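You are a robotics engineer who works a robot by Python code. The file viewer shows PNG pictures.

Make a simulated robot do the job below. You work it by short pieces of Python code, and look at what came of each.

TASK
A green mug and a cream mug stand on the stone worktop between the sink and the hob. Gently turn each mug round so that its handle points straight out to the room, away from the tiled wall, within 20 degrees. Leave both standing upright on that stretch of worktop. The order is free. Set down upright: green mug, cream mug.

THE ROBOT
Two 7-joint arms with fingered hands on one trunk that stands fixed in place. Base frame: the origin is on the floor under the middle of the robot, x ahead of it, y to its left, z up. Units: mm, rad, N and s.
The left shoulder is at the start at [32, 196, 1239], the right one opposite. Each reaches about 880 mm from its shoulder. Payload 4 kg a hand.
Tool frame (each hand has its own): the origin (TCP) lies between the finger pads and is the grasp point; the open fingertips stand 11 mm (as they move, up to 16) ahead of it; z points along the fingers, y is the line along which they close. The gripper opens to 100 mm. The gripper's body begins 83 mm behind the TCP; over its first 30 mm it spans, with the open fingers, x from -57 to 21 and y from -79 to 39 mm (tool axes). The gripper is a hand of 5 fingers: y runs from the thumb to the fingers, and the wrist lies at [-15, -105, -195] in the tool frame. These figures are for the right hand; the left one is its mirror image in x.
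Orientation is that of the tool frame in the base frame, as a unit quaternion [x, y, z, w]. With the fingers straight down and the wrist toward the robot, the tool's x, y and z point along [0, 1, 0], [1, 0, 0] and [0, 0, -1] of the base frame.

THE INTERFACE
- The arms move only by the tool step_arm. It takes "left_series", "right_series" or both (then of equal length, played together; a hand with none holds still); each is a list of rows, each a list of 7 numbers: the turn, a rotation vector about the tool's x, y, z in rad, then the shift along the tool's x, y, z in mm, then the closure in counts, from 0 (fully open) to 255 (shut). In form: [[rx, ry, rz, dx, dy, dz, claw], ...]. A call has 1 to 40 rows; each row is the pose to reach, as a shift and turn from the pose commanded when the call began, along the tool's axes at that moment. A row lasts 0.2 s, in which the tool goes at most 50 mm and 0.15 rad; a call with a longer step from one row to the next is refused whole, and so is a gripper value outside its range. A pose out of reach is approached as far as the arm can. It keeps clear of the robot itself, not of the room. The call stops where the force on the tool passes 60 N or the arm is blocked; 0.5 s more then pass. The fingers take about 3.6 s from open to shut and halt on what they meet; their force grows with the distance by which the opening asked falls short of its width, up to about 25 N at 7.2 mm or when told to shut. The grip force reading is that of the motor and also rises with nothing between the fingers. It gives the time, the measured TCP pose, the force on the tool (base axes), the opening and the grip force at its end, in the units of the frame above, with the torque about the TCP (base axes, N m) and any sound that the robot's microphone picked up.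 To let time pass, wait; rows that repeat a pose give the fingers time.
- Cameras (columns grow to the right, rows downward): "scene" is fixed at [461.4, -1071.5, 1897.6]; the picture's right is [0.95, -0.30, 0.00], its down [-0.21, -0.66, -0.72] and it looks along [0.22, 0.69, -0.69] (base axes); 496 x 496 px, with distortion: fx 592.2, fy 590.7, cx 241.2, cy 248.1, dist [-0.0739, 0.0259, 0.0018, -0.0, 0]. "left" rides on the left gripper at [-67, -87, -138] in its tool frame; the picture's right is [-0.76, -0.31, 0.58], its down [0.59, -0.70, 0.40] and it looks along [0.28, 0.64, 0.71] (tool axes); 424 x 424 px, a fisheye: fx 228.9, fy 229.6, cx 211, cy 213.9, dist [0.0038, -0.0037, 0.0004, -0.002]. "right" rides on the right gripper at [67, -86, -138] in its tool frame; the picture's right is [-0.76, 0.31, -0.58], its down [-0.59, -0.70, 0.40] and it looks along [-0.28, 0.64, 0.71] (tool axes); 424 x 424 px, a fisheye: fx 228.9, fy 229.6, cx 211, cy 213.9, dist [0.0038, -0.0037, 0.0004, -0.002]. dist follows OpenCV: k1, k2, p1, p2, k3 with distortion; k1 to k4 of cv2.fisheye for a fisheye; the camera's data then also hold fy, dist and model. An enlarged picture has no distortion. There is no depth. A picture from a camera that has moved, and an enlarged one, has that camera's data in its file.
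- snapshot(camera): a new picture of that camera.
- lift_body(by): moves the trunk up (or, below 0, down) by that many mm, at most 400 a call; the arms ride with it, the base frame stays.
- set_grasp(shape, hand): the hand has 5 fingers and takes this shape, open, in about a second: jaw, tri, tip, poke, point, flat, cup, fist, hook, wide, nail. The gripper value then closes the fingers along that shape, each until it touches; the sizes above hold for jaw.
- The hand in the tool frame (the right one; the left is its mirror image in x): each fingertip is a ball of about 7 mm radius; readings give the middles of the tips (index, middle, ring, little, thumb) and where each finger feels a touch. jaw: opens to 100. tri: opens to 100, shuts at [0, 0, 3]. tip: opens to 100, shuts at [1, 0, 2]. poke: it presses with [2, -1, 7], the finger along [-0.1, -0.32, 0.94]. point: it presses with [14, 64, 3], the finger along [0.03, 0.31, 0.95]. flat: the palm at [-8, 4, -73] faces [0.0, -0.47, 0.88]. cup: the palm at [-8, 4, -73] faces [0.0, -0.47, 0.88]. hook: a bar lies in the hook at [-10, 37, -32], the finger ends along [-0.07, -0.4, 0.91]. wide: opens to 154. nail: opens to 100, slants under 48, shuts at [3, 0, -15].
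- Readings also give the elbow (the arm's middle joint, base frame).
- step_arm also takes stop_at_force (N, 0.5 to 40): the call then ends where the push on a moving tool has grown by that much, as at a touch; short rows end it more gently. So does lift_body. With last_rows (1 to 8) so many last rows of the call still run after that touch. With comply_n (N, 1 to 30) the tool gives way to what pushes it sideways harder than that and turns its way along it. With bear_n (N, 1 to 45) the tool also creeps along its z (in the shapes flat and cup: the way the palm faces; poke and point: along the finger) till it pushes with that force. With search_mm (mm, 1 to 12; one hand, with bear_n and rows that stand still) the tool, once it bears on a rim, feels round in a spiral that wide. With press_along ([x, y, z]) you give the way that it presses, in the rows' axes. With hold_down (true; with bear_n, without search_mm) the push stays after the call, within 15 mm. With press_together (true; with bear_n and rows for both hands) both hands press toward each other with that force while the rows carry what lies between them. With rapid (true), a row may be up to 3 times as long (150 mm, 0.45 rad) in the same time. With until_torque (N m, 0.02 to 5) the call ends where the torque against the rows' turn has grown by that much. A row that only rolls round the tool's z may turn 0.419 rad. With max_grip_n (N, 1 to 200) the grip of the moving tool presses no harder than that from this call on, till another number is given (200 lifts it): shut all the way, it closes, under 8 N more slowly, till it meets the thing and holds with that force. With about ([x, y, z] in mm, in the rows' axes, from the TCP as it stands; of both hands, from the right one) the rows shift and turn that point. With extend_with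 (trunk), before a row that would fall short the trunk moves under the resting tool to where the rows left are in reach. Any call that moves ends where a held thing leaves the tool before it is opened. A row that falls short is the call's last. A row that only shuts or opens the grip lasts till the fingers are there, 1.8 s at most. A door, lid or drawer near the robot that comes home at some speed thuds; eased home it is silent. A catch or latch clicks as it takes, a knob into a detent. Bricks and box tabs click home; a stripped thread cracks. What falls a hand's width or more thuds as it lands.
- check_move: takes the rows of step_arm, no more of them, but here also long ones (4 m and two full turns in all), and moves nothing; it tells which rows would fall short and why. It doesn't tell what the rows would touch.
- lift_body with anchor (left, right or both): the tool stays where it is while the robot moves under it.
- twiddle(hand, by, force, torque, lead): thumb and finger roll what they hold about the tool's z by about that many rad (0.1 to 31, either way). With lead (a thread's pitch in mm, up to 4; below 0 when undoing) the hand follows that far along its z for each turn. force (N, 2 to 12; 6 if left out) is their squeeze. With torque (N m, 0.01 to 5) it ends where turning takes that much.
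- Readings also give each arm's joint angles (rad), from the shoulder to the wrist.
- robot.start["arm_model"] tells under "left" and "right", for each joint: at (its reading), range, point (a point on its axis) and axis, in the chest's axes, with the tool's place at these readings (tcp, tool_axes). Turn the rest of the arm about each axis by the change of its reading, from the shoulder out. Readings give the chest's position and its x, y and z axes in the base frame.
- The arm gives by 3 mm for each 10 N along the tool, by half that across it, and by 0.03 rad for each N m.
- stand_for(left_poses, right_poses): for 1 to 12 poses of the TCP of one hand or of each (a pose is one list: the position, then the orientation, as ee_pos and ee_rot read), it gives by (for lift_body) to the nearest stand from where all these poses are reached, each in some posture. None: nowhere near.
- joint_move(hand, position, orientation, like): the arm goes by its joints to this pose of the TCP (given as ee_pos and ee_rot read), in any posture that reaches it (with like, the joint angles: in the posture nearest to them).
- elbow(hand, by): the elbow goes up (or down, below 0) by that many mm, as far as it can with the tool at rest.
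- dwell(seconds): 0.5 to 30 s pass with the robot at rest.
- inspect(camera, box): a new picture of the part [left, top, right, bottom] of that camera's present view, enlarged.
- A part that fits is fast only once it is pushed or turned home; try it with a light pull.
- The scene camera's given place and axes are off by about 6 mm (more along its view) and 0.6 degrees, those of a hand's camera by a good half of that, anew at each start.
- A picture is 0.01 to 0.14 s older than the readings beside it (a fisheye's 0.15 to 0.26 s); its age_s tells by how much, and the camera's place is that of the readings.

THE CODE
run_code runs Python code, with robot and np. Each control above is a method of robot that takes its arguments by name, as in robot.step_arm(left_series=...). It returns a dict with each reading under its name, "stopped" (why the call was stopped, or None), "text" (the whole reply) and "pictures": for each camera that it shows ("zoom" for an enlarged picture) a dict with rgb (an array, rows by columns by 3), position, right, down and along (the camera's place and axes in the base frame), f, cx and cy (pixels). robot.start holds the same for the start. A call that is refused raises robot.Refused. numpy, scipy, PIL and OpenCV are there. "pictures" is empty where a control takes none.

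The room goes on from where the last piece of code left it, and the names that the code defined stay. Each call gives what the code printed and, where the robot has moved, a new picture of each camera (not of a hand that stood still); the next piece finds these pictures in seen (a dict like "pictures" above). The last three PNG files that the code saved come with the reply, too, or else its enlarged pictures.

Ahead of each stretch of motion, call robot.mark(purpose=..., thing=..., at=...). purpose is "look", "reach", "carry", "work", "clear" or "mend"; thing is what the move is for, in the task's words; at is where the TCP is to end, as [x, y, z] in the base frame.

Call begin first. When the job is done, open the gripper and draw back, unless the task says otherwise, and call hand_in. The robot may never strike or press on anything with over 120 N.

Request:
begin()

```text
The code runs in /workdir/runs/start0.
t: 0.0
left_ee_pos: [566.7, 44.9, 1102.8]
left_ee_rot: [0.706, 0.708, 0.0, 0.001]
left_wrist_force: [0.1, -0.1, -0.9]
left_ft_torque: [-0.01, 0.02, 0.0]
left_gripper_width: 99.8
left_gripper_force: 0.0
left_shape: jaw
left_fingertips: [[-6.1, 54.6, 0.1], [11.4, 56.0, 3.8], [28.2, 58.5, 0.0], [43.1, 54.5, -20.9], [0.2, -58.6, 2.7]]
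left_joint angles: [1.004, 0.147, -0.553, 1.82, 0.316, -2.002, 0.637]
left_elbow: [328.9, 228.5, 1064.1]
right_ee_pos: [430.3, -470.4, 1201.9]
right_ee_rot: [0.707, 0.708, 0.0, 0.0]
right_wrist_force: [-0.7, -0.1, -0.2]
right_ft_torque: [0.03, -0.02, -0.05]
right_gripper_width: 100.0
right_gripper_force: 0.2
right_shape: jaw
right_fingertips: [[6.2, 55.3, 0.7], [-10.5, 56.9, 4.5], [-27.8, 56.6, 0.1], [-42.6, 53.2, -20.6], [-0.6, -58.5, 2.8]]
right_joint angles: [0.098, 2.56, -0.499, 1.874, -0.291, 0.49, 2.663]
right_elbow: [44.3, -396.6, 1519.5]
trunk travel left (down, up): [-437.0, 310.0]
chest position: [13.5, -0.3, 1239.8]
chest axes: [[0.9991, 0.0004, -0.0417], [-0.0003, 1.0, 0.0001], [0.0417, -0.0001, 0.9991]]
at 0 s; pictures: scene, right, left
```

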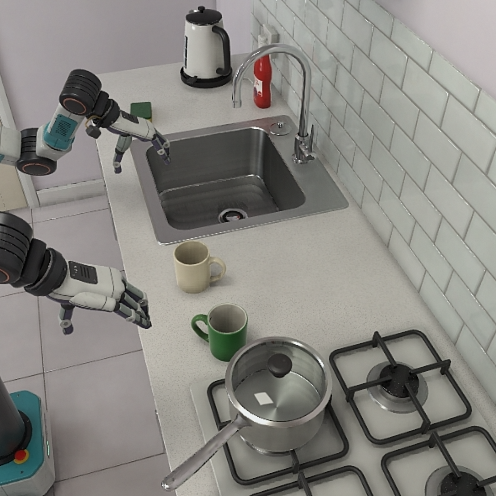

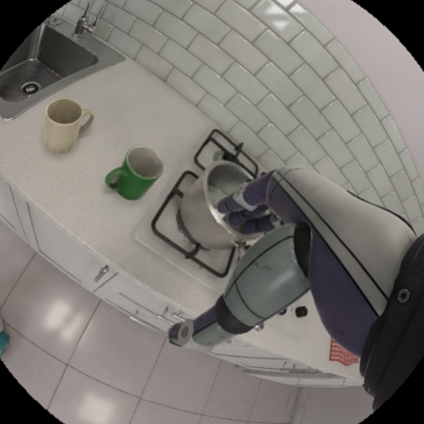

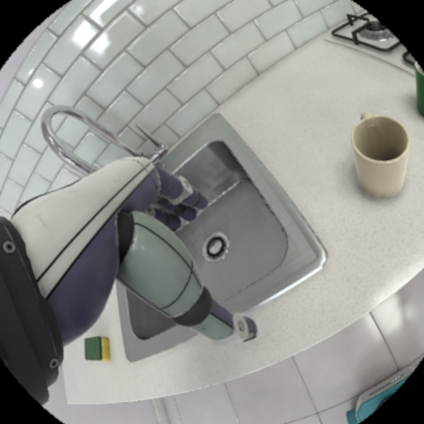

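```python
import json
st=robot.start
print(st.keys())
for k,p in st['pictures'].items():
    print(k,{a:(b if a!='rgb' else b.shape) for a,b in p.items()})
print(st['arm_model'])
z1=robot.inspect(camera='scene',box=[160,230,260,310])
z2=robot.inspect(camera='scene',box=[175,285,275,375])
print({a:(b if a!='rgb' else b.shape) for a,b in z1['pictures']['zoom'].items()})
print(z1['text'])
```

```text
dict_keys(['stopped', 'text', 't', 'left_ee_pos', 'left_ee_rot', 'left_wrist_force', 'left_ft_torque', 'left_gripper_width', 'left_gripper_force', 'left_shape', 'left_fingertips', 'left_joint angles', 'left_elbow', 'right_ee_pos', 'right_ee_rot', 'right_wrist_force', 'right_ft_torque', 'right_gripper_width', 'right_gripper_force', 'right_shape', 'right_fingertips', 'right_joint angles', 'right_elbow', 'trunk travel left (down, up)', 'chest position', 'chest axes', 'pictures', 'arm_model'])
scene {'position': array([  461.4, -1071.5,  1897.6]), 'right': array([ 0.9545, -0.2982,  0.    ]), 'down': array([-0.2061, -0.6598, -0.7226]), 'along': array([ 0.2155,  0.6897, -0.6913]), 'f': 592.2, 'cx': 241.2, 'cy': 248.1, 'fy': 590.7, 'dist': array([-0.0739,  0.0259,  0.0018, -0.    ,  0.    ]), 'model': 'radial', 'age_s': 0.042, 'rgb': (496, 496, 3)}
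right {'position': array([ 343.6, -404.7, 1338.7]), 'right': array([ 0.307 , -0.7575,  0.5761]), 'down': array([-0.7033, -0.5885, -0.399 ]), 'along': array([ 0.6412, -0.2826, -0.7134]), 'f': 228.9, 'cx': 211.0, 'cy': 213.9, 'fy': 229.6, 'dist': array([ 0.0038, -0.0037,  0.0004, -0.002 ]), 'model': 'fisheye', 'age_s': 0.177, 'rgb': (424, 424, 3)}
left {'position': array([ 480.9,  -22.3, 1241.3]), 'right': array([-0.3061, -0.757 , -0.5773]), 'down': array([-0.703 ,  0.5886, -0.3991]), 'along': array([ 0.642 ,  0.2837, -0.7124]), 'f': 228.9, 'cx': 211.0, 'cy': 213.9, 'fy': 229.6, 'dist': array([ 0.0038, -0.0037,  0.0004, -0.002 ]), 'model': 'fisheye', 'age_s': 0.235, 'rgb': (424, 424, 3)}
{'left': {'at': [1.00444, 0.14748, -0.55344, 1.81968, 0.3159, -2.00207, 0.6367], 'range': [[-1.15192, 2.96706], [-0.40143, 2.56563], [-2.56563, 2.56563], [0.03491, 2.51327], [-2.86234, 2.86234], [-2.00713, 2.00713], [-3.00197, 3.00197]], 'point': [[19.5, 125.4, 0.3], [19.5, 196.3, 0.3], [105.5, 211.4, -54.4], [321.9, 230.9, -161.2], [380.8, 176.6, -92.0], [445.4, 60.3, 77.4], [480.3, 60.3, 34.9]], 'axis': [[0.0, -1.0, 0.0001], [0.5363, 0.0001, 0.844], [-0.8349, -0.1468, 0.5305], [-0.1764, -0.8416, -0.5105], [-0.2996, 0.54, -0.7865], [-0.459, -0.8043, -0.3773], [-0.6346, -0.0004, 0.7729]], 'slides': [False, False, False, False, False, False, False], 'tcp': [558.6, 45.3, -113.0], 'tool_axes': [[-0.0007, 1.0, 0.0], [0.9991, 0.0007, 0.0416], [0.0416, 0.0, -0.9991]]}, 'right': {'at': [0.09704, 2.56005, -0.49899, 1.87431, -0.2913, 0.49026, 2.66337], 'range': [[-1.15192, 2.96706], [-0.40143, 2.56563], [-2.56563, 2.56563], [0.03491, 2.51327], [-2.86234, 2.86234], [-2.00713, 2.00713], [-3.00197, 3.00197]], 'point': [[19.5, -125.1, 0.3], [19.5, -196.0, 0.3], [11.2, -252.6, 85.9], [19.0, -396.7, 280.4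], [114.3, -438.4, 260.7], [304.4, -485.2, 170.9], [339.3, -485.2, 128.3]], 'axis': [[0.0, -1.0, 0.0001], [-0.9953, 0.0, -0.0972], [-0.0812, -0.5493, 0.8317], [0.4295, 0.7337, 0.5265], [0.8826, -0.2175, -0.4168], [0.3564, 0.8877, 0.2916], [0.6343, -0.0008, -0.7731]], 'slides': [False, False, False, False, False, False, False], 'tcp': [417.6, -470.4, -19.6], 'tool_axes': [[0.0008, 1.0, -0.0003], [0.9991, -0.0008, 0.0413], [0.0413, -0.0004, -0.9991]]}}
{'position': array([  461.4, -1071.5,  1897.6]), 'right': array([ 0.9545, -0.2982,  0.    ]), 'down': array([-0.2061, -0.6598, -0.7226]), 'along': array([ 0.2155,  0.6897, -0.6913]), 'f': 2930.6, 'cx': 402.7, 'cy': 139.2, 'age_s': 0.042, 'rgb': (496, 496, 3)}
4.95 times; it has an f, cx and cy of its own
at 0 s; pictures: 002_zoom.png, 003_zoom.png
```

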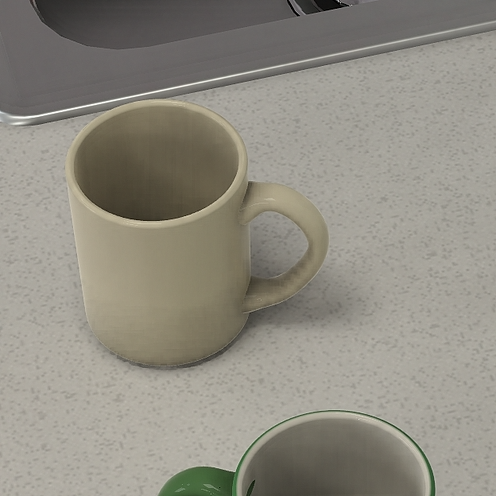

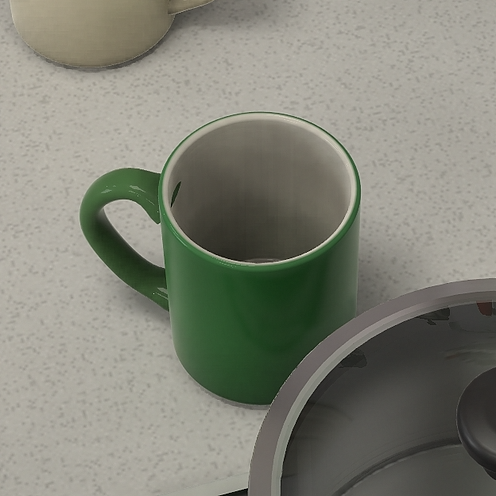

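```python
z3=robot.inspect(camera='right',box=[30,85,110,165])
z4=robot.inspect(camera='right',box=[95,132,175,212])
z5=robot.inspect(camera='left',box=[325,100,424,205])
Z=[z['pictures']['zoom'] for z in (z1,z2,z3,z4,z5)]
for p in Z: print({a:(b if a!='rgb' else b.shape) for a,b in p.items()})
```

```text
{'position': array([  461.4, -1071.5,  1897.6]), 'right': array([ 0.9545, -0.2982,  0.    ]), 'down': array([-0.2061, -0.6598, -0.7226]), 'along': array([ 0.2155,  0.6897, -0.6913]), 'f': 2930.6, 'cx': 402.7, 'cy': 139.2, 'age_s': 0.042, 'rgb': (496, 496, 3)}
{'position': array([  461.4, -1071.5,  1897.6]), 'right': array([ 0.9545, -0.2982,  0.    ]), 'down': array([-0.2061, -0.6598, -0.7226]), 'along': array([ 0.2155,  0.6897, -0.6913]), 'f': 2928.1, 'cx': 328.3, 'cy': -159.1, 'age_s': 0.042, 'rgb': (496, 496, 3)}
{'position': array([ 343.6, -404.7, 1338.7]), 'right': array([ 0.307 , -0.7575,  0.5761]), 'down': array([-0.7033, -0.5885, -0.399 ]), 'along': array([ 0.6412, -0.2826, -0.7134]), 'f': 595.7, 'cx': 709.5, 'cy': 532.7, 'age_s': 0.177, 'rgb': (424, 424, 3)}
{'position': array([ 343.6, -404.7, 1338.7]), 'right': array([ 0.307 , -0.7575,  0.5761]), 'down': array([-0.7033, -0.5885, -0.399 ]), 'along': array([ 0.6412, -0.2826, -0.7134]), 'f': 999.2, 'cx': 582.2, 'cy': 420.9, 'age_s': 0.177, 'rgb': (424, 424, 3)}
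{'position': array([ 480.9,  -22.3, 1241.3]), 'right': array([-0.3061, -0.757 , -0.5773]), 'down': array([-0.703 ,  0.5886, -0.3991]), 'along': array([ 0.642 ,  0.2837, -0.7124]), 'f': 414.9, 'cx': -225.7, 'cy': 393.6, 'age_s': 0.235, 'rgb': (424, 424, 3)}
at 0 s; pictures: 004_zoom.png, 005_zoom.png, 006_zoom.png
```

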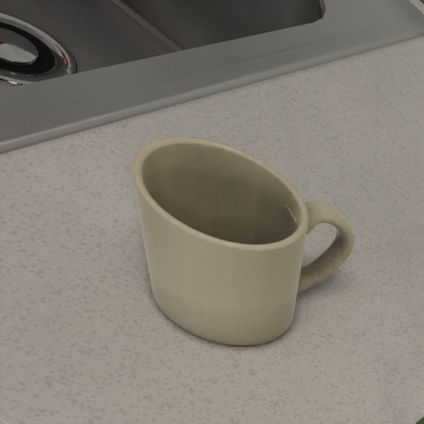

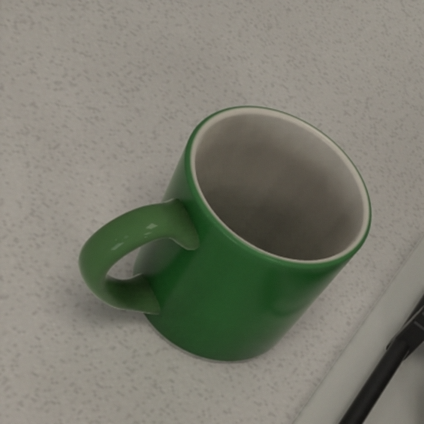

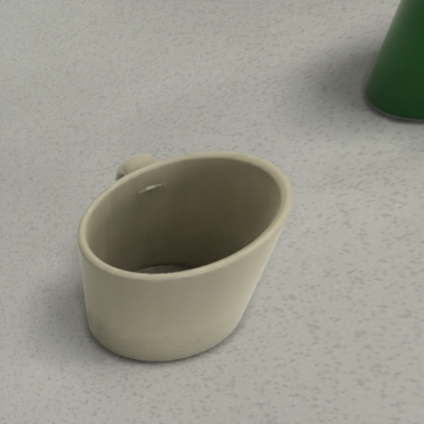

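```python
import cv2
from PIL import Image, ImageDraw
from scipy.optimize import least_squares
from scipy.spatial.transform import Rotation as Rot
def ray(p,uv):
    uv=np.array(uv,float).reshape(-1,2)
    if 'dist' in p:
        K=np.array([[p['f'],0,p['cx']],[0,p['fy'],p['cy']],[0,0,1.]])
        if p['model']=='fisheye': n=cv2.fisheye.undistortPoints(uv.reshape(-1,1,2),K,np.array(p['dist'])).reshape(-1,2)
        else: n=cv2.undistortPoints(uv.reshape(-1,1,2),K,np.array(p['dist'])).reshape(-1,2)
    else: n=(uv-[p['cx'],p['cy']])/p['f']
    d=n[:,:1]*p['right']+n[:,1:]*p['down']+p['along']
    return d/np.linalg.norm(d,axis=1,keepdims=True)
def proj(p,P):
    P=np.array(P,float).reshape(-1,3)-p['position']
    c=np.c_[P@p['right'],P@p['down'],P@p['along']]
    if 'dist' in p:
        K=np.array([[p['f'],0,p['cx']],[0,p['fy'],p['cy']],[0,0,1.]])
        if p['model']=='fisheye': return cv2.fisheye.projectPoints(c.reshape(-1,1,3),np.zeros(3),np.zeros(3),K,np.array(p['dist']))[0].reshape(-1,2)
        return cv2.projectPoints(c.reshape(-1,1,3),np.zeros(3),np.zeros(3),K,np.array(p['dist']))[0].reshape(-1,2)
    return c[:,:2]/c[:,2:]*p['f']+[p['cx'],p['cy']]
def onz(p,uv,z):
    d=ray(p,uv); return p['position']+d*((z-p['position'][2])/d[:,2:])
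def tri(obs):
    A=np.zeros((3,3));b=np.zeros(3)
    for p,uv in obs:
        d=ray(p,uv)[0];M=np.eye(3)-np.outer(d,d);A+=M;b+=M@p['position']
    X=np.linalg.solve(A,b)
    return X,[round(float(np.linalg.norm(np.cross(X-p['position'],ray(p,uv)[0]))),1) for p,uv in obs]
def fitc(obs,x0):
    def f(x): return np.concatenate([np.linalg.norm(onz(p,uv,x[2])[:,:2]-x[:2],axis=1)-x[3] for p,uv in obs])
    r=least_squares(f,x0); return r.x,np.round(r.fun,1)
cr=[(Z[0],[(66,163),(152,99),(248,165),(160,228)]),(Z[2],[(133,168),(180,138),(308,218),(260,250)]),(Z[4],[(79,238),(220,151),(294,198),(145,279)])]
gr=[(Z[1],[(159,187),(258,111),(361,192),(262,271)]),(Z[3],[(185,155),(245,105),(372,215),(308,268)])]
print(fitc(cr,[600,-200,950,40]));print(fitc(gr,[600,-350,950,40]))
for i,p in enumerate(Z):
    Image.fromarray(p['rgb']).resize((p['rgb'].shape[1]*2,p['rgb'].shape[0]*2),Image.BICUBIC).save(f'/tmp/z{i}.png')
for k,p in st['pictures'].items():
    Image.fromarray(p['rgb']).resize((p['rgb'].shape[1]*2,p['rgb'].shape[0]*2),Image.BICUBIC).save(f's_{k}.png')
```

```text
(array([ 625.09155859, -170.75510746, 1007.87774907,   40.24769914]), array([-5.4,  7.1,  5.1, -5.8,  1.7, -5. , -2. ,  5.1, -4.2, -2. ,  3.5,
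        1.8]))
(array([ 650.01782195, -367.39579753, 1007.08092388,   40.33484948]), array([-3.4,  5.4,  2.6, -5.2,  1.2, -6.2, -0.4,  6.1]))
at 0 s; pictures: s_scene.png, s_right.png, s_left.png
```

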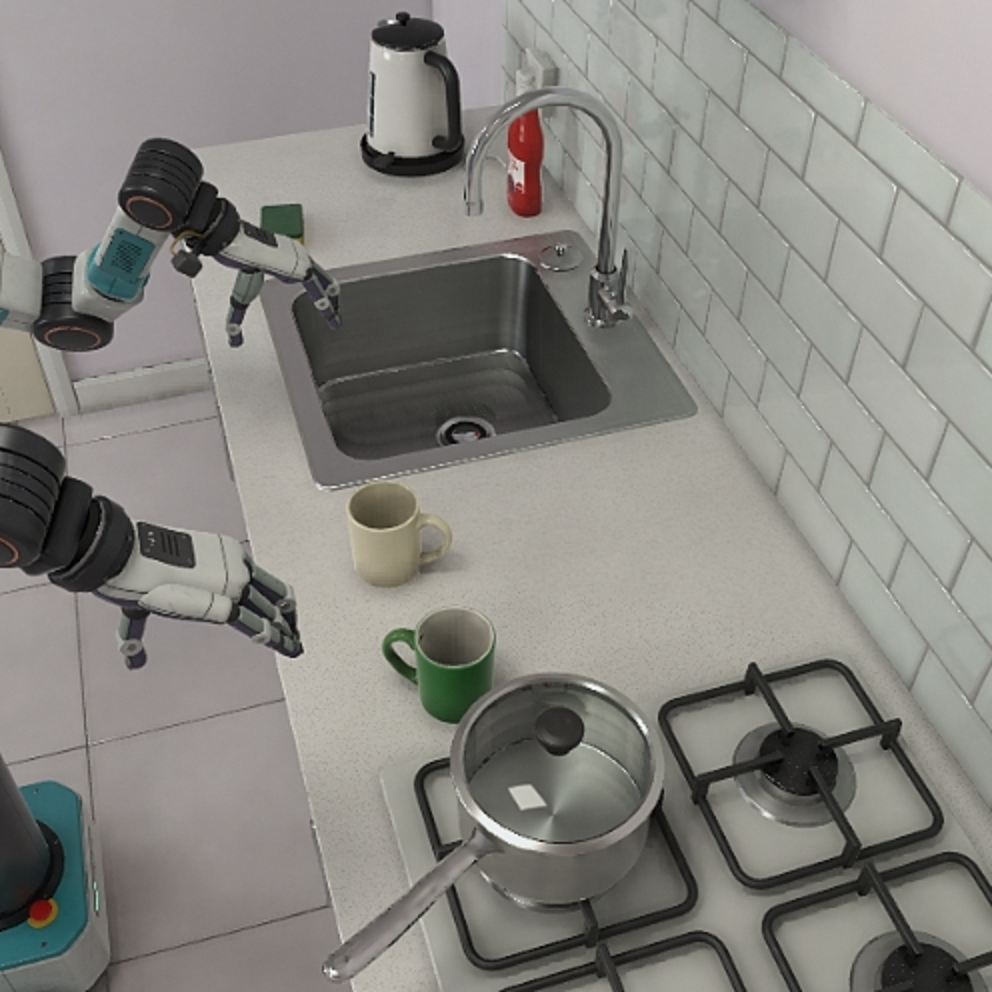

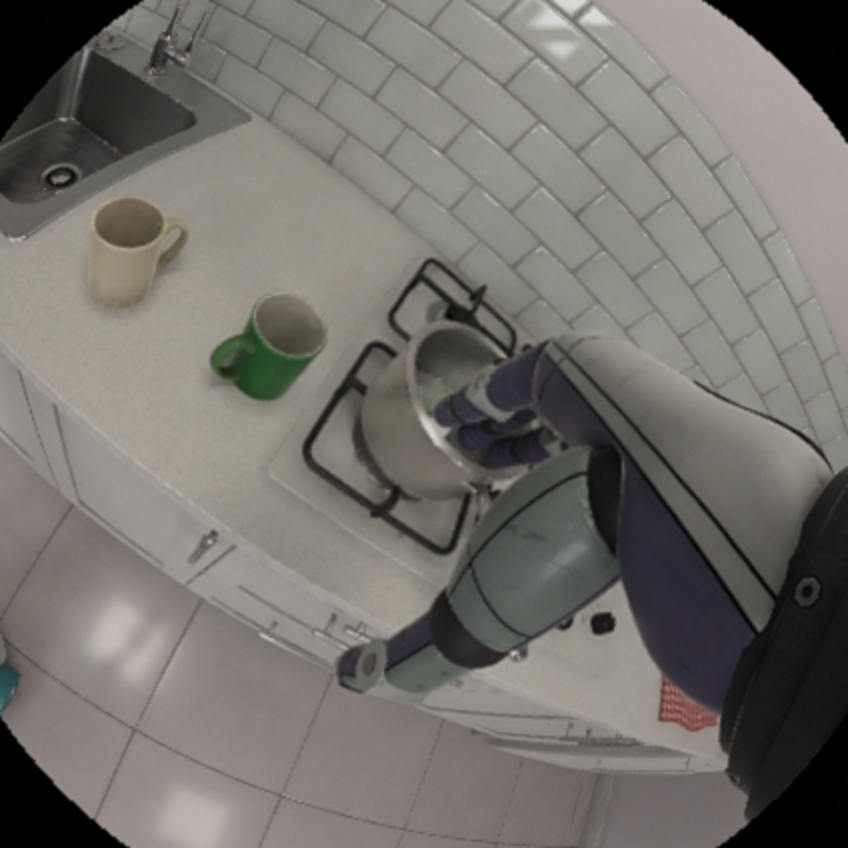

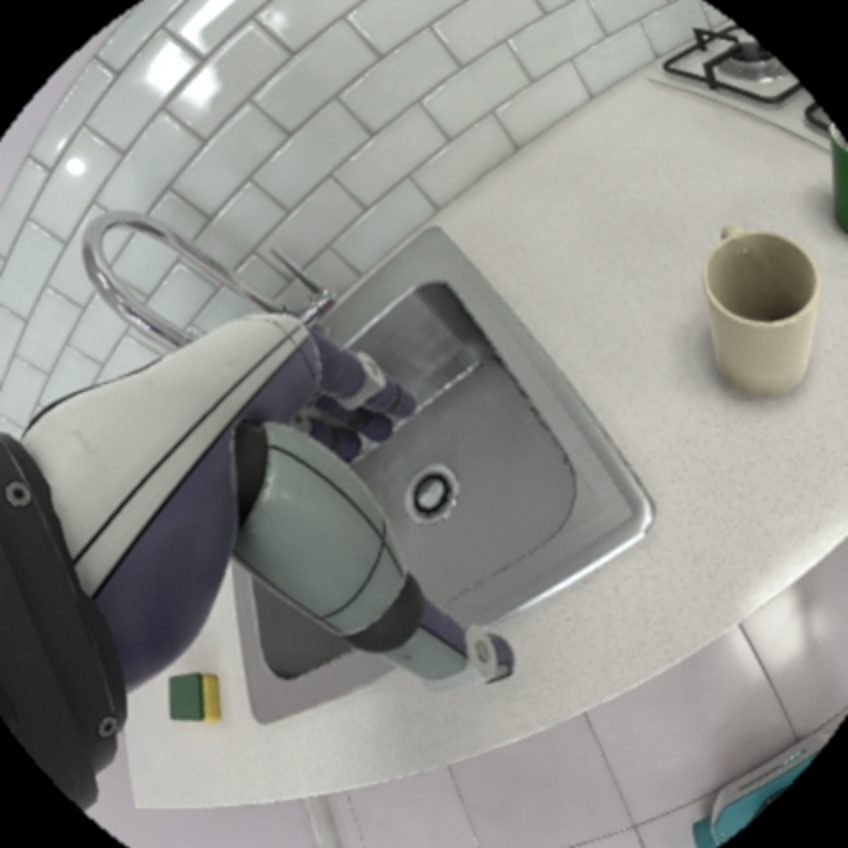

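```python
def fit2(p,uv,z):
    P=onz(p,uv,z)[:,:2]
    r=least_squares(lambda x:np.linalg.norm(P-x[:2],axis=1)-x[2],[*P.mean(0),40]);return np.round(r.x,1)
for z in (995,1000,1007,1015):
    print(z,[fit2(p,uv,z) for p,uv in cr],[fit2(p,uv,z) for p,uv in gr])
S=st['pictures']['scene'];Rr=st['pictures']['right'];L=st['pictures']['left']
h=lambda u,v:((u-.5)/2,(v-.5)/2)
print('sink corner near',tri([(S,h(320,487)),(Rr,h(12,238)),(L,h(654,525))]))
print('sink corner far',tri([(S,h(696,412)),(Rr,h(250,118)),(L,h(437,227))]))
print('hob corner',tri([(S,h(381,768)),(Rr,h(269,472))]))
print('lid knob',tri([(S,h(560,727)),(Rr,h(510,385))]))
for z in (900,915):
  print('front edge',onz(S,[h(193,280),h(245,520),h(300,750),h(350,980)],z).round())
  print('wall',onz(S,[h(575,208),h(700,400),h(850,610),h(985,800)],z).round())
  print('front edge L',onz(L,[h(137,806),h(450,765),h(740,622),h(840,545)],z).round())
  print('wall L',onz(L,[h(440,212),h(517,150),h(640,72)],z).round())
  print('wall R',onz(Rr,[h(260,118),h(330,165),h(425,240)],z).round())
print('green handle top attach',tri([(Z[1],(157,173)),(Z[3],(178,205))]))
print('green handle outer',tri([(Z[1],(81,210)),(Z[3],(83,265))]))
print('cream handle outer',tri([(Z[0],(328,232)),(Z[2],(353,235))]))
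```

```text
995 [array([ 634.9, -152.5,   40.7]), array([ 629.2, -164.6,   41. ]), array([ 627.4, -179.6,   41.5])] [array([ 657.3, -353.5,   40.5]), array([ 654.3, -368.7,   41.3])]
1000 [array([ 633.9, -157.6,   40.5]), array([ 625.1, -168.1,   40.4]), array([ 624.4, -176.4,   40.7])] [array([ 656.3, -357.5,   40.2]), array([ 649.8, -369.3,   40.7])]
1007 [array([ 632.6, -164.7,   40.1]), array([ 619.2, -173. ,   39.6]), array([ 620.2, -171.9,   39.5])] [array([ 654.7, -363.1,   39.9]), array([ 643.5, -370. ,   39.9])]
1015 [array([ 631. , -172.9,   39.8]), array([ 612.6, -178.6,   38.6]), array([ 615.5, -166.8,   38.2])] [array([ 653. , -369.4,   39.6]), array([ 636.3, -370.8,   38.9])]
sink corner near (array([574.03344738, -20.79004939, 915.5970953 ]), [10.3, 5.4, 5.8])
sink corner far (array([1072.15267608,  -26.2676081 ,  911.863021  ]), [8.9, 6.3, 8.6])
hob corner (array([ 552.95721662, -435.27853048,  922.18355167]), [6.7, 6.7])
lid knob (array([ 681.51608345, -561.04781175, 1100.17100514]), [9.2, 9.2])
front edge [[ 494.  512.  900.]
 [ 488.  -30.  900.]
 [ 489. -372.  900.]
 [ 484. -617.  900.]]
wall [[1123.  538.  900.]
 [1105.   16.  900.]
 [1109. -373.  900.]
 [1111. -630.  900.]]
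front edge L [[ 486.  930.  900.]
 [ 477.  210.  900.]
 [ 477.  -40.  900.]
 [ 475. -129.  900.]]
wall L [[1113.  -53.  900.]
 [1118. -209.  900.]
 [1103. -471.  900.]]
wall R [[1107.  -22.  900.]
 [1117. -196.  900.]
 [1119. -430.  900.]]
front edge [[ 494.  488.  915.]
 [ 488.  -45.  915.]
 [ 488. -382.  915.]
 [ 483. -624.  915.]]
wall [[1113.  514.  915.]
 [1096.    0.  915.]
 [1099. -383.  915.]
 [1102. -637.  915.]]
front edge L [[ 486.  888.  915.]
 [ 477.  200.  915.]
 [ 477.  -39.  915.]
 [ 475. -124.  915.]]
wall L [[1085.  -51.  915.]
 [1090. -201.  915.]
 [1076. -451.  915.]]
wall R [[1081.  -35.  915.]
 [1091. -203.  915.]
 [1092. -429.  915.]]
green handle top attach (array([ 616.05499198, -340.65520822,  996.3520666 ]), [6.0, 6.0])
green handle outer (array([ 586.28295135, -326.38588901,  967.22363824]), [6.3, 6.3])
cream handle outer (array([ 698.60245104, -198.36069458,  968.00764358]), [5.7, 5.7])
at 0 s; pictures: none, as the robot has not moved
```

```python
a=robot.inspect(camera='scene',box=[40,245,160,345])
b=robot.inspect(camera='scene',box=[85,95,185,185])
c=robot.inspect(camera='scene',box=[155,310,345,496])
ZH=[z['pictures']['zoom'] for z in (a,b,c)]
for hand,p in (('right',ZH[0]),('left',ZH[1])):
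    R=Rot.from_quat(st[hand+'_ee_rot']);P=np.array(st[hand+'_ee_pos'])+R.apply(st[hand+'_fingertips'])
    print(hand,proj(p,P).round(1))
    print(proj(st['pictures'][hand],P).round(1)*2)
```

```text
right [[406.2 314.8]
 [419.7 353.3]
 [426.1 381.1]
 [417.7 378. ]
 [100.2 404.2]]
[[442.8 405.4]
 [465.4 428.2]
 [497.4 446.4]
 [549.2 453.4]
 [356.4 657.2]]
left [[388.4 371.9]
 [384.3 357.1]
 [381.4 329.9]
 [362.3 277.4]
 [144.8 412.7]]
[[401.2 411.4]
 [377.6 435.2]
 [346.  448.8]
 [294.6 457. ]
 [489.6 660.8]]
at 0 s; pictures: 007_zoom.png, 008_zoom.png, 009_zoom.png
```

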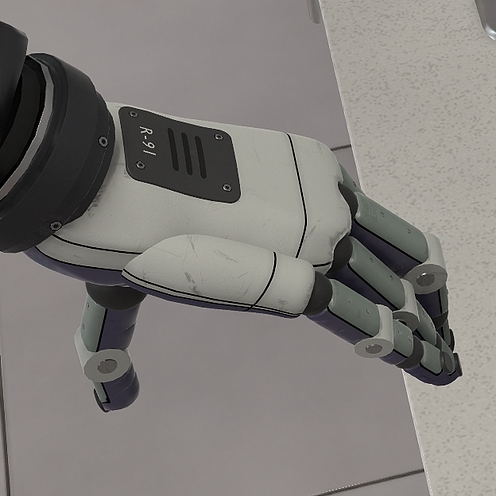

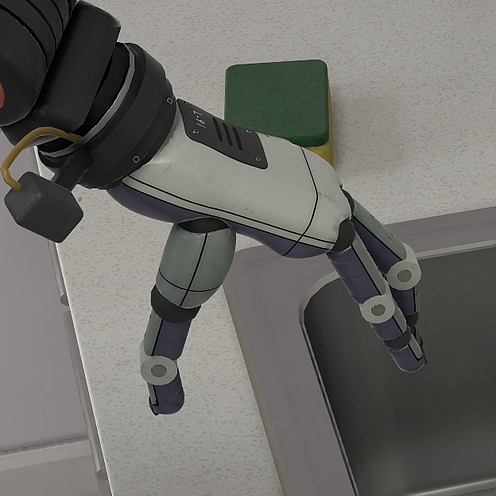

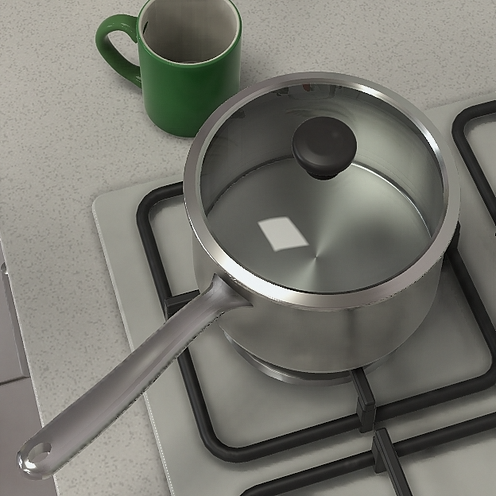

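```python
def tips(r,hand):
    return np.array(r[hand+'_ee_pos'])+Rot.from_quat(r[hand+'_ee_rot']).apply(r[hand+'_fingertips'])
def corr(p,x):
    q=dict(p);R=Rot.from_rotvec(x[:3])
    for k in('right','down','along'): q[k]=R.apply(p[k])
    q['position']=p['position']+x[3:6];return q
TL=tips(st,'left');TR=tips(st,'right')
pts=[[(0,h(320,487)),(1,h(12,238)),(2,h(654,525))],[(0,h(696,412)),(1,h(250,118)),(2,h(437,227))],[(0,h(381,768)),(1,h(269,472))]]
def res(x):
    cs=[x[0:6],x[6:12],x[12:18]];r=[]
    for c,s in zip(cs,(1,.55,.55)): r+=list(c[:3]/(0.008*s))+list(c[3:]/(5*s))
    for p,uv,P in((ZH[1],(408,358),TL[0]),(ZH[1],(165,399),TL[4]),(ZH[0],(117,392),TR[4])):
        r+=list((proj(corr(p,cs[0]),P)[0]-uv)/3)
    for obs,m in((cr,x[18:22]),(gr,x[22:26])):
        for i,(p,uv) in enumerate(obs):
            r+=list((np.linalg.norm(onz(corr(p,cs[i]),uv,m[2])[:,:2]-m[:2],axis=1)-m[3])/0.6)
    for j,o in enumerate(pts):
        for i,uv in o: r+=list((proj(corr((S,Rr,L)[i],cs[i]),x[26+3*j:29+3*j])[0]-uv)/1.2)
    return np.array(r)
x0=np.r_[np.zeros(18),620,-172,1007,40,645,-369,1007,40,574,-20,915,1072,-26,912,553,-435,922]
sol=least_squares(res,x0,x_scale='jac');X=sol.x;np.set_printoptions(suppress=True,precision=3,linewidth=160)
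print(X[:18].reshape(3,6));print(X[18:26],X[26:],sol.cost)
CS=[X[0:6],X[6:12],X[12:18]]
Zc=[corr(Z[0],CS[0]),corr(Z[1],CS[0]),corr(Z[2],CS[1]),corr(Z[3],CS[1]),corr(Z[4],CS[2])]
for n,o,m in(('g',[(Zc[1],(157,173)),(Zc[3],(178,205))],X[22:24]),('g',[(Zc[1],(81,210)),(Zc[3],(83,265))],X[22:24]),('c',[(Zc[0],(328,232)),(Zc[2],(353,235))],X[18:20])):
    P,e=tri(o);d=P[:2]-m;print(n,P,e,np.degrees(np.arctan2(d[1],d[0])),np.linalg.norm(d))
# base
for p,uv,m in((Zc[0],(168,369),X[18:20]),(Zc[2],(240,346),X[18:20]),(Zc[4],(158,361),X[18:20]),(Zc[3],(200,358),X[22:24]),(Zc[1],(250,404),X[22:24])):
    print([(z,round(np.linalg.norm(onz(p,uv,z)[0,:2]-m),1)) for z in(900,905,910,915)])
# finger shape
p=corr(ZH[1],CS[0]);Rl=Rot.from_quat(st['left_ee_rot']);Pl=np.array(st['left_ee_pos'])
for n,uv,xx in(('mcp',(341,232),-10),('pip',(373,303),-8),('tip',(408,358),-6),('th tip',(165,399),0),('th ip',(160,362),0),('th mp',(175,298),0),('th base',(205,225),0)):
    o=Rl.inv().apply(p['position']-Pl);d=Rl.inv().apply(ray(p,uv)[0]);print(n,o+d*(xx-o[0])/d[0])
pp=corr(ZH[2],CS[0])
for z in (1050,1065,1080): print('pot',z,fit2(pp,[(182,188),(320,71),(461,185),(320,307)],z),fit2(corr(Rr,CS[1]),[h(406,370),h(445,322),h(430,440),h(475,477)],z))
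```

```text
[[-0.003  0.007  0.005  1.046  0.268 -0.041]
 [ 0.    -0.001 -0.001  1.376  0.956  0.768]
 [ 0.001 -0.002  0.001  0.541  0.735  1.297]]
[ 621.944 -171.616 1007.371   39.744  644.773 -369.337 1008.7     39.72 ] [ 570.823  -22.292  915.927 1062.686  -30.061  915.64   548.616 -436.764  923.708] 4.128998062639779
g [ 609.43  -344.087 1001.09 ] [0.6, 0.6] 144.4576319484454 43.435684701201225
g [ 580.086 -329.988  972.079] [0.6, 0.6] 148.68830815374093 75.71491812916571
c [ 687.974 -206.978  977.248] [0.7, 0.7] -28.170921701416475 74.90203606286579
[(900, np.float64(24.5)), (905, np.float64(29.0)), (910, np.float64(33.4)), (915, np.float64(37.8))]
[(900, np.float64(26.3)), (905, np.float64(30.0)), (910, np.float64(33.7)), (915, np.float64(37.4))]
[(900, np.float64(30.4)), (905, np.float64(32.9)), (910, np.float64(35.4)), (915, np.float64(38.0))]
[(900, np.float64(27.7)), (905, np.float64(30.6)), (910, np.float64(33.5)), (915, np.float64(36.5))]
[(900, np.float64(24.8)), (905, np.float64(28.1)), (910, np.float64(31.5)), (915, np.float64(35.0))]
mcp [-10.     30.673 -75.724]
pip [ -8.     41.249 -34.205]
tip [-6.    54.624  0.737]
th tip [  0.    -58.51    3.002]
th ip [  0.    -57.636 -17.606]
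th mp [  0.    -45.879 -50.07 ]
th base [  0.    -27.342 -84.8  ]
pot 1050 [ 682.  -552.6   90. ] [ 688.3 -564.8   93.5]
pot 1065 [ 678.2 -561.7   88.4] [ 670.5 -556.5   88.7]
pot 1080 [ 674.3 -570.9   86.8] [ 652.7 -548.1   83.8]
at 0 s; pictures: none, as the robot has not moved
```

```python
CC=np.array([622,-171.6]);GC=np.array([644.8,-369.3]);ZR=1008.
R0=Rot.from_matrix(np.array([[0,1,0],[1,0,0],[0,0,-1.]]).T)
def ori(psi,tilt=0):  # tilt>0: fingers nearer to plumb
    return Rot.from_euler('z',psi,degrees=True)*R0*Rot.from_euler('x',tilt,degrees=True)
print(ori(0,10).apply([0,np.sin(.1745),np.cos(.1745)]))
cmd={hd:(np.array(st[hd+'_ee_pos'],float),Rot.from_quat(st[hd+'_ee_rot'])) for hd in('left','right')}
def rows(hand,poses):
    p0,r0=cmd[hand]
    return [[*map(float,(r0.inv()*r).as_rotvec()),*map(float,r0.inv().apply(np.array(p)-p0)),float(g)] for p,r,g in poses]
for hand in('left','right'):
  for ps in (20,45,62,76,95,110):
    P=[([*CC,1070],ori(ps,8),0),([*CC,990],ori(ps,8),0)]+[([*CC,1000],ori(a,8),0) for a in np.linspace(ps,ps-152,9)]
    try:
        r=robot.check_move(**{hand+'_series':rows(hand,P)});print(hand,ps,r['text'])
    except robot.Refused as e: print(hand,ps,'ref',e)
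```

```text
[-0.  0. -1.]
left 20 left hand would fall short: row 9, 10, 11 (row 9: joint 2 at its end (1 is at the shoulder); short by 1.0 mm and 0.157 rad; no clear posture reaches the last pose from here; with extend_with the robot looks for a place from which the rows are in reach)
left fingertips at the last pose, as now bent (base frame): [[580.0, -208.0, 993.0], [592.0, -220.0, 988.0], [603.0, -233.0, 992.0], [615.0, -242.0, 1014.0], [660.0, -128.0, 1005.0]]
left 45 left hand would fall short: row 1, 2, 3, 4, 10, 11 (row 1: joint 2 at its end (1 is at the shoulder); short by 14.0 mm and 0.052 rad; no clear posture reaches the last pose from here; it does with the tool turned by [-0.157, -0.489, -0.07] rad about the base axes; with extend_with the robot looks for a place from which the rows are in reach)
left fingertips at the last pose, as now bent (base frame): [[599.0, -221.0, 993.0], [615.0, -228.0, 988.0], [631.0, -234.0, 992.0], [645.0, -238.0, 1014.0], [638.0, -116.0, 1006.0]]
left 62 left hand would fall short: row 1, 2, 3, 4, 11 (row 1: joint 2 at its end (1 is at the shoulder); short by 28.0 mm and 0.14 rad; the last pose is in reach with the trunk moved by -50.0 mm; with extend_with the robot looks for a place from which the rows are in reach)
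left fingertips at the last pose, as now bent (base frame): [[615.0, -226.0, 993.0], [632.0, -227.0, 988.0], [649.0, -229.0, 992.0], [664.0, -228.0, 1014.0], [621.0, -113.0, 1006.0]]
left 76 left hand would fall short: row 1, 2, 3, 4, 5 (row 1: joint 2 at its end (1 is at the shoulder); short by 41.0 mm and 0.227 rad; another posture of the arm reaches the last pose; with extend_with the robot looks for a place from which the rows are in reach)
left fingertips at the last pose, as now bent (base frame): [[628.0, -226.0, 993.0], [645.0, -223.0, 988.0], [662.0, -220.0, 992.0], [676.0, -216.0, 1014.0], [607.0, -115.0, 1006.0]]
left 95 left hand would fall short: row 1, 2, 3, 4, 5, 6 (row 1: joint 2 at its end (1 is at the shoulder); short by 57.0 mm and 0.401 rad; another posture of the arm reaches the last pose; with extend_with the robot looks for a place from which the rows are in reach)
left fingertips at the last pose, as now bent (base frame): [[645.0, -220.0, 993.0], [660.0, -212.0, 988.0], [676.0, -204.0, 992.0], [688.0, -195.0, 1014.0], [589.0, -123.0, 1006.0]]
left 110 left hand would fall short: row 1, 2, 3, 4, 5, 6, 7 (row 1: joint 2 at its end (1 is at the shoulder); short by 67.0 mm and 0.559 rad; another posture of the arm reaches the last pose; with extend_with the robot looks for a place from which the rows are in reach)
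left fingertips at the last pose, as now bent (base frame): [[657.0, -212.0, 993.0], [670.0, -201.0, 988.0], [682.0, -189.0, 992.0], [692.0, -177.0, 1014.0], [578.0, -132.0, 1006.0]]
right 20 right hand would fall short: row 1, 2, 3, 4, 5, 6, 7, 8, 9, 10, 11 (row 1: joint 2, 7 at its end (1 is at the shoulder); short by 226.0 mm and 0.227 rad; another posture of the arm reaches the last pose; with extend_with the robot looks for a place from which the rows are in reach)
right fingertips at the last pose, as now bent (base frame): [[589.0, -217.0, 993.0], [576.0, -206.0, 989.0], [563.0, -195.0, 993.0], [552.0, -184.0, 1014.0], [660.0, -129.0, 1006.0]]
right 45 right hand would fall short: row 4, 5, 6, 7, 8, 9, 10, 11 (row 4: joint 2, 7 at its end (1 is at the shoulder); short by 1.0 mm and 0.192 rad; another posture of the arm reaches the last pose; with extend_with the robot looks for a place from which the rows are in reach)
right fingertips at the last pose, as now bent (base frame): [[611.0, -226.0, 993.0], [595.0, -222.0, 989.0], [578.0, -218.0, 993.0], [564.0, -212.0, 1014.0], [639.0, -117.0, 1006.0]]
right 62 right hand would fall short: row 2, 3, 5, 6, 7, 8, 9, 10, 11 (row 2: joint 1, 2 at its end (1 is at the shoulder); short by 30.0 mm and 0.0 rad; another posture of the arm reaches the last pose; with extend_with the robot looks for a place from which the rows are in reach)
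right fingertips at the last pose, as now bent (base frame): [[627.0, -227.0, 993.0], [610.0, -228.0, 989.0], [593.0, -229.0, 993.0], [578.0, -227.0, 1014.0], [622.0, -114.0, 1006.0]]
right 76 right hand would fall short: row 1, 2, 3, 4, 6, 7, 8, 9, 10, 11 (row 1: joint 1, 2 at its end (1 is at the shoulder); short by 5.0 mm and 0.017 rad; another posture of the arm reaches the last pose; with extend_with the robot looks for a place from which the rows are in reach)
right fingertips at the last pose, as now bent (base frame): [[640.0, -224.0, 993.0], [624.0, -229.0, 989.0], [608.0, -234.0, 993.0], [593.0, -236.0, 1014.0], [608.0, -116.0, 1006.0]]
right 95 right hand would fall short: row 1, 2, 3, 4, 5, 7, 8, 9, 10, 11 (row 1: joint 1, 2 at its end (1 is at the shoulder); short by 26.0 mm and 0.105 rad; another posture of the arm reaches the last pose; with extend_with the robot looks for a place from which the rows are in reach)
right fingertips at the last pose, as now bent (base frame): [[656.0, -215.0, 993.0], [643.0, -225.0, 989.0], [629.0, -235.0, 993.0], [615.0, -242.0, 1014.0], [590.0, -124.0, 1006.0]]
right 110 right hand would fall short: row 1, 2, 3, 4, 5, 6, 7, 8, 9, 10, 11 (row 1: joint 1, 2 at its end (1 is at the shoulder); short by 40.0 mm and 0.192 rad; another posture of the arm reaches the last pose; with extend_with the robot looks for a place from which the rows are in reach)
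right fingertips at the last pose, as now bent (base frame): [[666.0, -204.0, 993.0], [656.0, -218.0, 989.0], [645.0, -231.0, 993.0], [634.0, -241.0, 1014.0], [579.0, -133.0, 1006.0]]
at 0 s; pictures: scene
```

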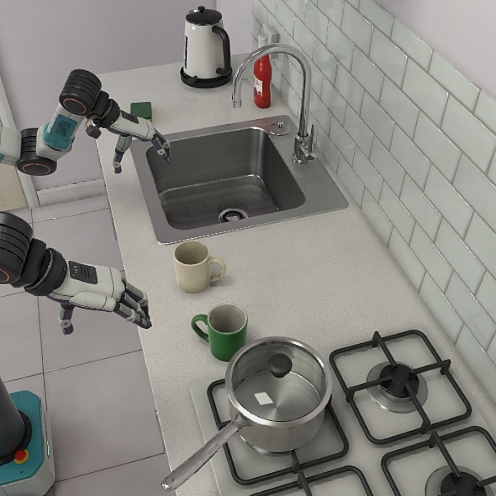

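```python
AM={hd:{k:np.array(v,float) for k,v in st['arm_model'][hd].items()} for hd in('left','right')}
CP=np.array(st['chest position']);CA=np.array(st['chest axes']).T
def rodr(a,t):
    K=np.array([[0,-a[2],a[1]],[a[2],0,-a[0]],[-a[1],a[0],0]]);return np.eye(3)+np.sin(t)*K+(1-np.cos(t))*K@K
def fk(hand,q,dz=0):
    m=AM[hand];R=CA.copy();t=CP+[0,0,dz];ps=[];ax=[]
    for i in range(7):
        a=m['axis'][i]/np.linalg.norm(m['axis'][i]);p=m['point'][i]
        ps.append(R@p+t);ax.append(R@a)
        Ri=rodr(a,q[i]-m['at'][i]);t=t+R@(p-Ri@p);R=R@Ri
    return R@m['tcp']+t,R@m['tool_axes'].T,np.array(ps),np.array(ax)
def ik(hand,P,Rt,q0,dz=0,it=60,marg=0.0):
    m=AM[hand];q=np.array(q0,float);lo=m['range'][:,0]+marg;hi=m['range'][:,1]-marg;Rm=Rt.as_matrix()
    for k in range(it):
        p,R,ps,ax=fk(hand,q,dz)
        e=np.r_[(P-p)/300,cv2.Rodrigues(Rm@R.T)[0].ravel()]
        if np.linalg.norm(e)<1e-3: return q,True
        J=np.vstack([np.cross(ax,p-ps).T/300,ax.T])
        for _ in range(3):
            dq=J.T@np.linalg.solve(J@J.T+2e-3*np.eye(6),e)
            bad=((q<=lo)&(dq<0))|((q>=hi)&(dq>0))
            if not bad.any():break
            J[:,bad]=0
        q=np.clip(q+dq*min(1,.5/ (np.abs(dq).max()+1e-9)),lo,hi)
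    return q,False
for hd in AM: print(fk(hd,st[hd+'_joint angles'])[0],fk(hd,st[hd+'_joint angles'])[2].round())
def margin(hd,q): return np.minimum(q-AM[hd]['range'][:,0],AM[hd]['range'][:,1]-q).min()
import time;t0=time.time()
rng=np.random.default_rng(0)
for hd in('right','left'):
  for ps in range(-150,151,30):
    sols=[]
    for k in range(30):
        q,ok=ik(hd,np.r_[CC,995],ori(ps,8),rng.uniform(*AM[hd]['range'].T),it=40)
        if ok: sols.append(q)
    sols.sort(key=lambda q:-margin(hd,q))
    seenb=set()
    for q in sols:
        b=(q[5]>0,q[1]>1.57)
        if b in seenb: continue
        seenb.add(b);print(hd,ps,q.round(2),round(margin(hd,q),2),fk(hd,q)[2][3].round())
print(time.time()-t0)
```

```text
[ 566.761   45.002 1103.588] [[  33.  125. 1239.]
 [  33.  196. 1239.]
 [ 117.  211. 1181.]
 [ 328.  231. 1065.]
 [ 390.  176. 1132.]
 [ 462.   60. 1299.]
 [ 495.   60. 1255.]]
[ 430.198 -470.639 1203.25 ] [[  33. -125. 1239.]
 [  33. -196. 1239.]
 [  28. -253. 1325.]
 [  44. -397. 1519.]
 [ 138. -439. 1496.]
 [ 325. -485. 1398.]
 [ 358. -485. 1354.]]
right -150 [ 1.73  0.06 -2.35  0.52 -0.93  1.82 -0.21] 0.18 [ 377. -195. 1259.]
right -150 [ 1.49 -0.36  1.3   0.52 -1.64 -1.97  2.4 ] 0.03 [ 363. -104. 1207.]
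right -120 [ 1.75  0.21 -2.08  0.88 -1.37  1.76 -0.47] 0.25 [ 373. -242. 1273.]
right -120 [ 1.75  0.21 -2.06  0.88  1.75 -1.77  2.68] 0.24 [ 373. -243. 1271.]
right -90 [ 1.78  0.33 -2.02  1.17 -1.62  1.64 -0.78] 0.36 [ 364. -283. 1283.]
right -90 [ 1.   -0.37  0.27  1.17 -1.04 -1.95  1.24] 0.03 [ 315.  -80. 1078.]
right -60 [ 1.69  0.5  -1.8   1.39 -1.94  1.58 -1.17] 0.42 [ 348. -334. 1256.]
right -60 [ 1.93  0.4  -2.22  1.4   1.49 -1.33  2.03] 0.35 [ 349. -306. 1324.]
right -30 [ 1.67  0.62 -1.76  1.53 -2.03  1.36 -1.62] 0.64 [ 329. -372. 1250.]
right -30 [ 1.23  0.57 -1.1   1.53  0.73 -1.68  1.28] 0.33 [ 320. -359. 1139.]
right 0 [ 1.53  0.72 -1.56  1.56  1.11 -1.2   0.92] 0.81 [ 310. -401. 1217.]
right 0 [ 1.39  0.71 -1.35  1.56 -2.11  1.3  -2.28] 0.71 [ 307. -398. 1185.]
right 0 [-1.13  2.57  0.84  1.56  1.46 -0.78  1.06] 0.0 [ 318. -364. 1337.]
right 30 [ 1.15  0.65 -0.94  1.47  1.1  -1.35  0.11] 0.66 [ 299. -385. 1127.]
right 30 [ 0.85  0.16 -0.11  1.47 -2.7   1.78  2.82] 0.16 [ 299. -247. 1026.]
right 30 [-1.1   2.57  0.75  1.47  1.96 -0.57  0.15] 0.0 [ 315. -366. 1342.]
right 60 [ 1.45  0.69 -1.4   1.28  1.68 -1.15 -0.52] 0.86 [ 314. -392. 1198.]
right 60 [ 1.06  0.49 -0.63  1.28 -1.98  1.55  2.55] 0.45 [ 312. -342. 1098.]
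right 90 [ 1.63  0.57 -1.74  1.01 -0.99  1.25  1.9 ] 0.76 [ 339. -355. 1240.]
right 90 [ 1.41  0.55 -1.27  1.01  1.78 -1.44 -1.16] 0.57 [ 336. -352. 1187.]
right 120 [ 1.65  0.37 -1.86  0.69  2.3  -1.55 -1.84] 0.46 [ 364. -293. 1243.]
right 120 [ 1.4   0.34 -1.07  0.68 -1.53  1.79  1.39] 0.22 [ 361. -287. 1184.]
left -60 [ 1.28 -0.22 -0.86  0.75  0.91 -1.32 -0.3 ] 0.19 [ 352.  100. 1152.]
left -60 [ 1.82 -0.23 -2.32  0.75 -0.61  0.76  2.74] 0.18 [ 360.   98. 1287.]
left -30 [ 1.49 -0.1  -1.46  0.92 -2.    1.15 -2.6 ] 0.3 [ 369.  133. 1200.]
left -30 [ 1.46 -0.1  -1.41  0.92  1.1  -1.17  0.53] 0.3 [ 368.  132. 1194.]
left 0 [ 1.44 -0.19 -1.38  0.88 -2.28  1.39 -2.07] 0.21 [ 361.  103. 1189.]
left 0 [ 1.31 -0.23 -1.1   0.88  0.57 -1.48  0.96] 0.17 [ 350.   90. 1155.]
left 30 [ 1.55 -0.36 -1.59  0.6  -2.11  1.49 -1.62] 0.04 [ 342.   45. 1219.]
left 30 [ 1.37 -0.4  -1.09  0.6   0.47 -1.61  1.39] 0.0 [ 333.   37. 1181.]
6.180943727493286
at 0 s; pictures: none, as the robot has not moved
```

```python
q0=np.array(st['right_joint angles'])
Pg=np.r_[GC+[-15,0],1110]
for seed in ([1.5,.7,-1.5,1.5,1.3,-1.1,.4],[1.15,.65,-.94,1.47,1.1,-1.35,.2],[1.9,.7,-2,1.5,1.6,-.8,.3]):
    q1,ok=ik('right',Pg,ori(25,8),seed);print(ok,q1.round(2))
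    for s in np.linspace(0,1,9):
        p,R,ps,ax=fk('right',q0+s*(q1-q0));print(round(s,2),p.round(),R[:,2].round(2),'elbow',ps[3].round(),'wrist',ps[5].round())
print('pot handle',[ (z,onz(pp,[(35,462),(215,297)],z).round()) for z in (1050,1075)])
```

```text
True [ 1.66  0.95 -1.4   1.19  1.62 -1.28 -0.21]
0.0 [ 430. -471. 1203.] [ 0. -0. -1.] elbow [  44. -397. 1519.] wrist [ 325. -485. 1398.]
0.12 [ 463. -543. 1246.] [ 0.4   0.01 -0.92] elbow [  -0. -451. 1469.] wrist [ 289. -552. 1383.]
0.25 [ 475. -628. 1258.] [ 0.62 -0.1  -0.78] elbow [ -21. -493. 1405.] wrist [ 272. -600. 1344.]
0.38 [ 482. -694. 1225.] [ 0.65 -0.21 -0.73] elbow [ -15. -523. 1338.] wrist [ 283. -626. 1295.]
0.5 [ 503. -715. 1159.] [ 0.55 -0.24 -0.8 ] elbow [  17. -538. 1278.] wrist [ 321. -627. 1251.]
0.62 [ 542. -678. 1093.] [ 0.38 -0.16 -0.91] elbow [  69. -539. 1235.] wrist [ 380. -604. 1226.]
0.75 [ 587. -593. 1057.] [ 0.19 -0.05 -0.98] elbow [ 133. -525. 1216.] wrist [ 449. -559. 1227.]
0.88 [ 620. -482. 1064.] [-0.  0. -1.] elbow [ 199. -498. 1223.] wrist [ 515. -494. 1259.]
1.0 [ 630. -369. 1110.] [-0.13 -0.06 -0.99] elbow [ 257. -458. 1255.] wrist [ 566. -415. 1318.]
True [ 1.35  0.85 -0.83  1.19  1.3  -1.51 -0.23]
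0.0 [ 430. -471. 1203.] [ 0. -0. -1.] elbow [  44. -397. 1519.] wrist [ 325. -485. 1398.]
0.12 [ 482. -528. 1253.] [ 0.42 -0.02 -0.91] elbow [  10. -452. 1469.] wrist [ 305. -538. 1387.]
0.25 [ 507. -605. 1284.] [ 0.65 -0.15 -0.74] elbow [  -4. -496. 1406.] wrist [ 299. -579. 1359.]
0.38 [ 515. -677. 1274.] [ 0.68 -0.31 -0.66] elbow [   4. -525. 1339.] wrist [ 312. -603. 1324.]
0.5 [ 527. -714. 1221.] [ 0.58 -0.38 -0.72] elbow [  34. -539. 1276.] wrist [ 344. -608. 1289.]
0.62 [ 555. -693. 1151.] [ 0.4  -0.31 -0.86] elbow [  83. -537. 1226.] wrist [ 394. -592. 1266.]
0.75 [ 592. -615. 1098.] [ 0.2  -0.17 -0.96] elbow [ 144. -519. 1194.] wrist [ 454. -553. 1260.]
0.88 [ 622. -498. 1083.] [ 0.01 -0.06 -1.  ] elbow [ 210. -487. 1185.] wrist [ 515. -494. 1278.]
1.0 [ 630. -369. 1110.] [-0.13 -0.06 -0.99] elbow [ 273. -440. 1197.] wrist [ 566. -415. 1318.]
True [ 1.97  0.93 -1.95  1.19  1.92 -1.08 -0.25]
0.0 [ 430. -471. 1203.] [ 0. -0. -1.] elbow [  44. -397. 1519.] wrist [ 325. -485. 1398.]
0.12 [ 446. -556. 1236.] [ 0.38  0.04 -0.92] elbow [ -10. -453. 1466.] wrist [ 273. -566. 1375.]
0.25 [ 448. -643. 1225.] [ 0.59 -0.03 -0.81] elbow [ -35. -496. 1396.] wrist [ 249. -619. 1320.]
0.38 [ 458. -697. 1167.] [ 0.62 -0.1  -0.78] elbow [ -26. -525. 1324.] wrist [ 262. -641. 1254.]
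0.5 [ 491. -695. 1088.] [ 0.53 -0.08 -0.85] elbow [  13. -539. 1265.] wrist [ 310. -633. 1200.]
0.62 [ 542. -638. 1028.] [ 0.36  0.02 -0.93] elbow [  73. -538. 1231.] wrist [ 380. -599. 1176.]
0.75 [ 591. -548. 1012.] [ 0.16  0.09 -0.98] elbow [ 142. -523. 1227.] wrist [ 457. -547. 1189.]
0.88 [ 622. -452. 1042.] [-0.03  0.06 -1.  ] elbow [ 205. -494. 1255.] wrist [ 522. -483. 1238.]
1.0 [ 630. -369. 1110.] [-0.13 -0.06 -0.99] elbow [ 250. -454. 1310.] wrist [ 566. -415. 1318.]
pot handle [(1050, array([[ 466., -679., 1050.],
       [ 592., -611., 1050.]])), (1075, array([[ 466., -691., 1075.],
       [ 588., -625., 1075.]]))]
at 0 s; pictures: none, as the robot has not moved
```

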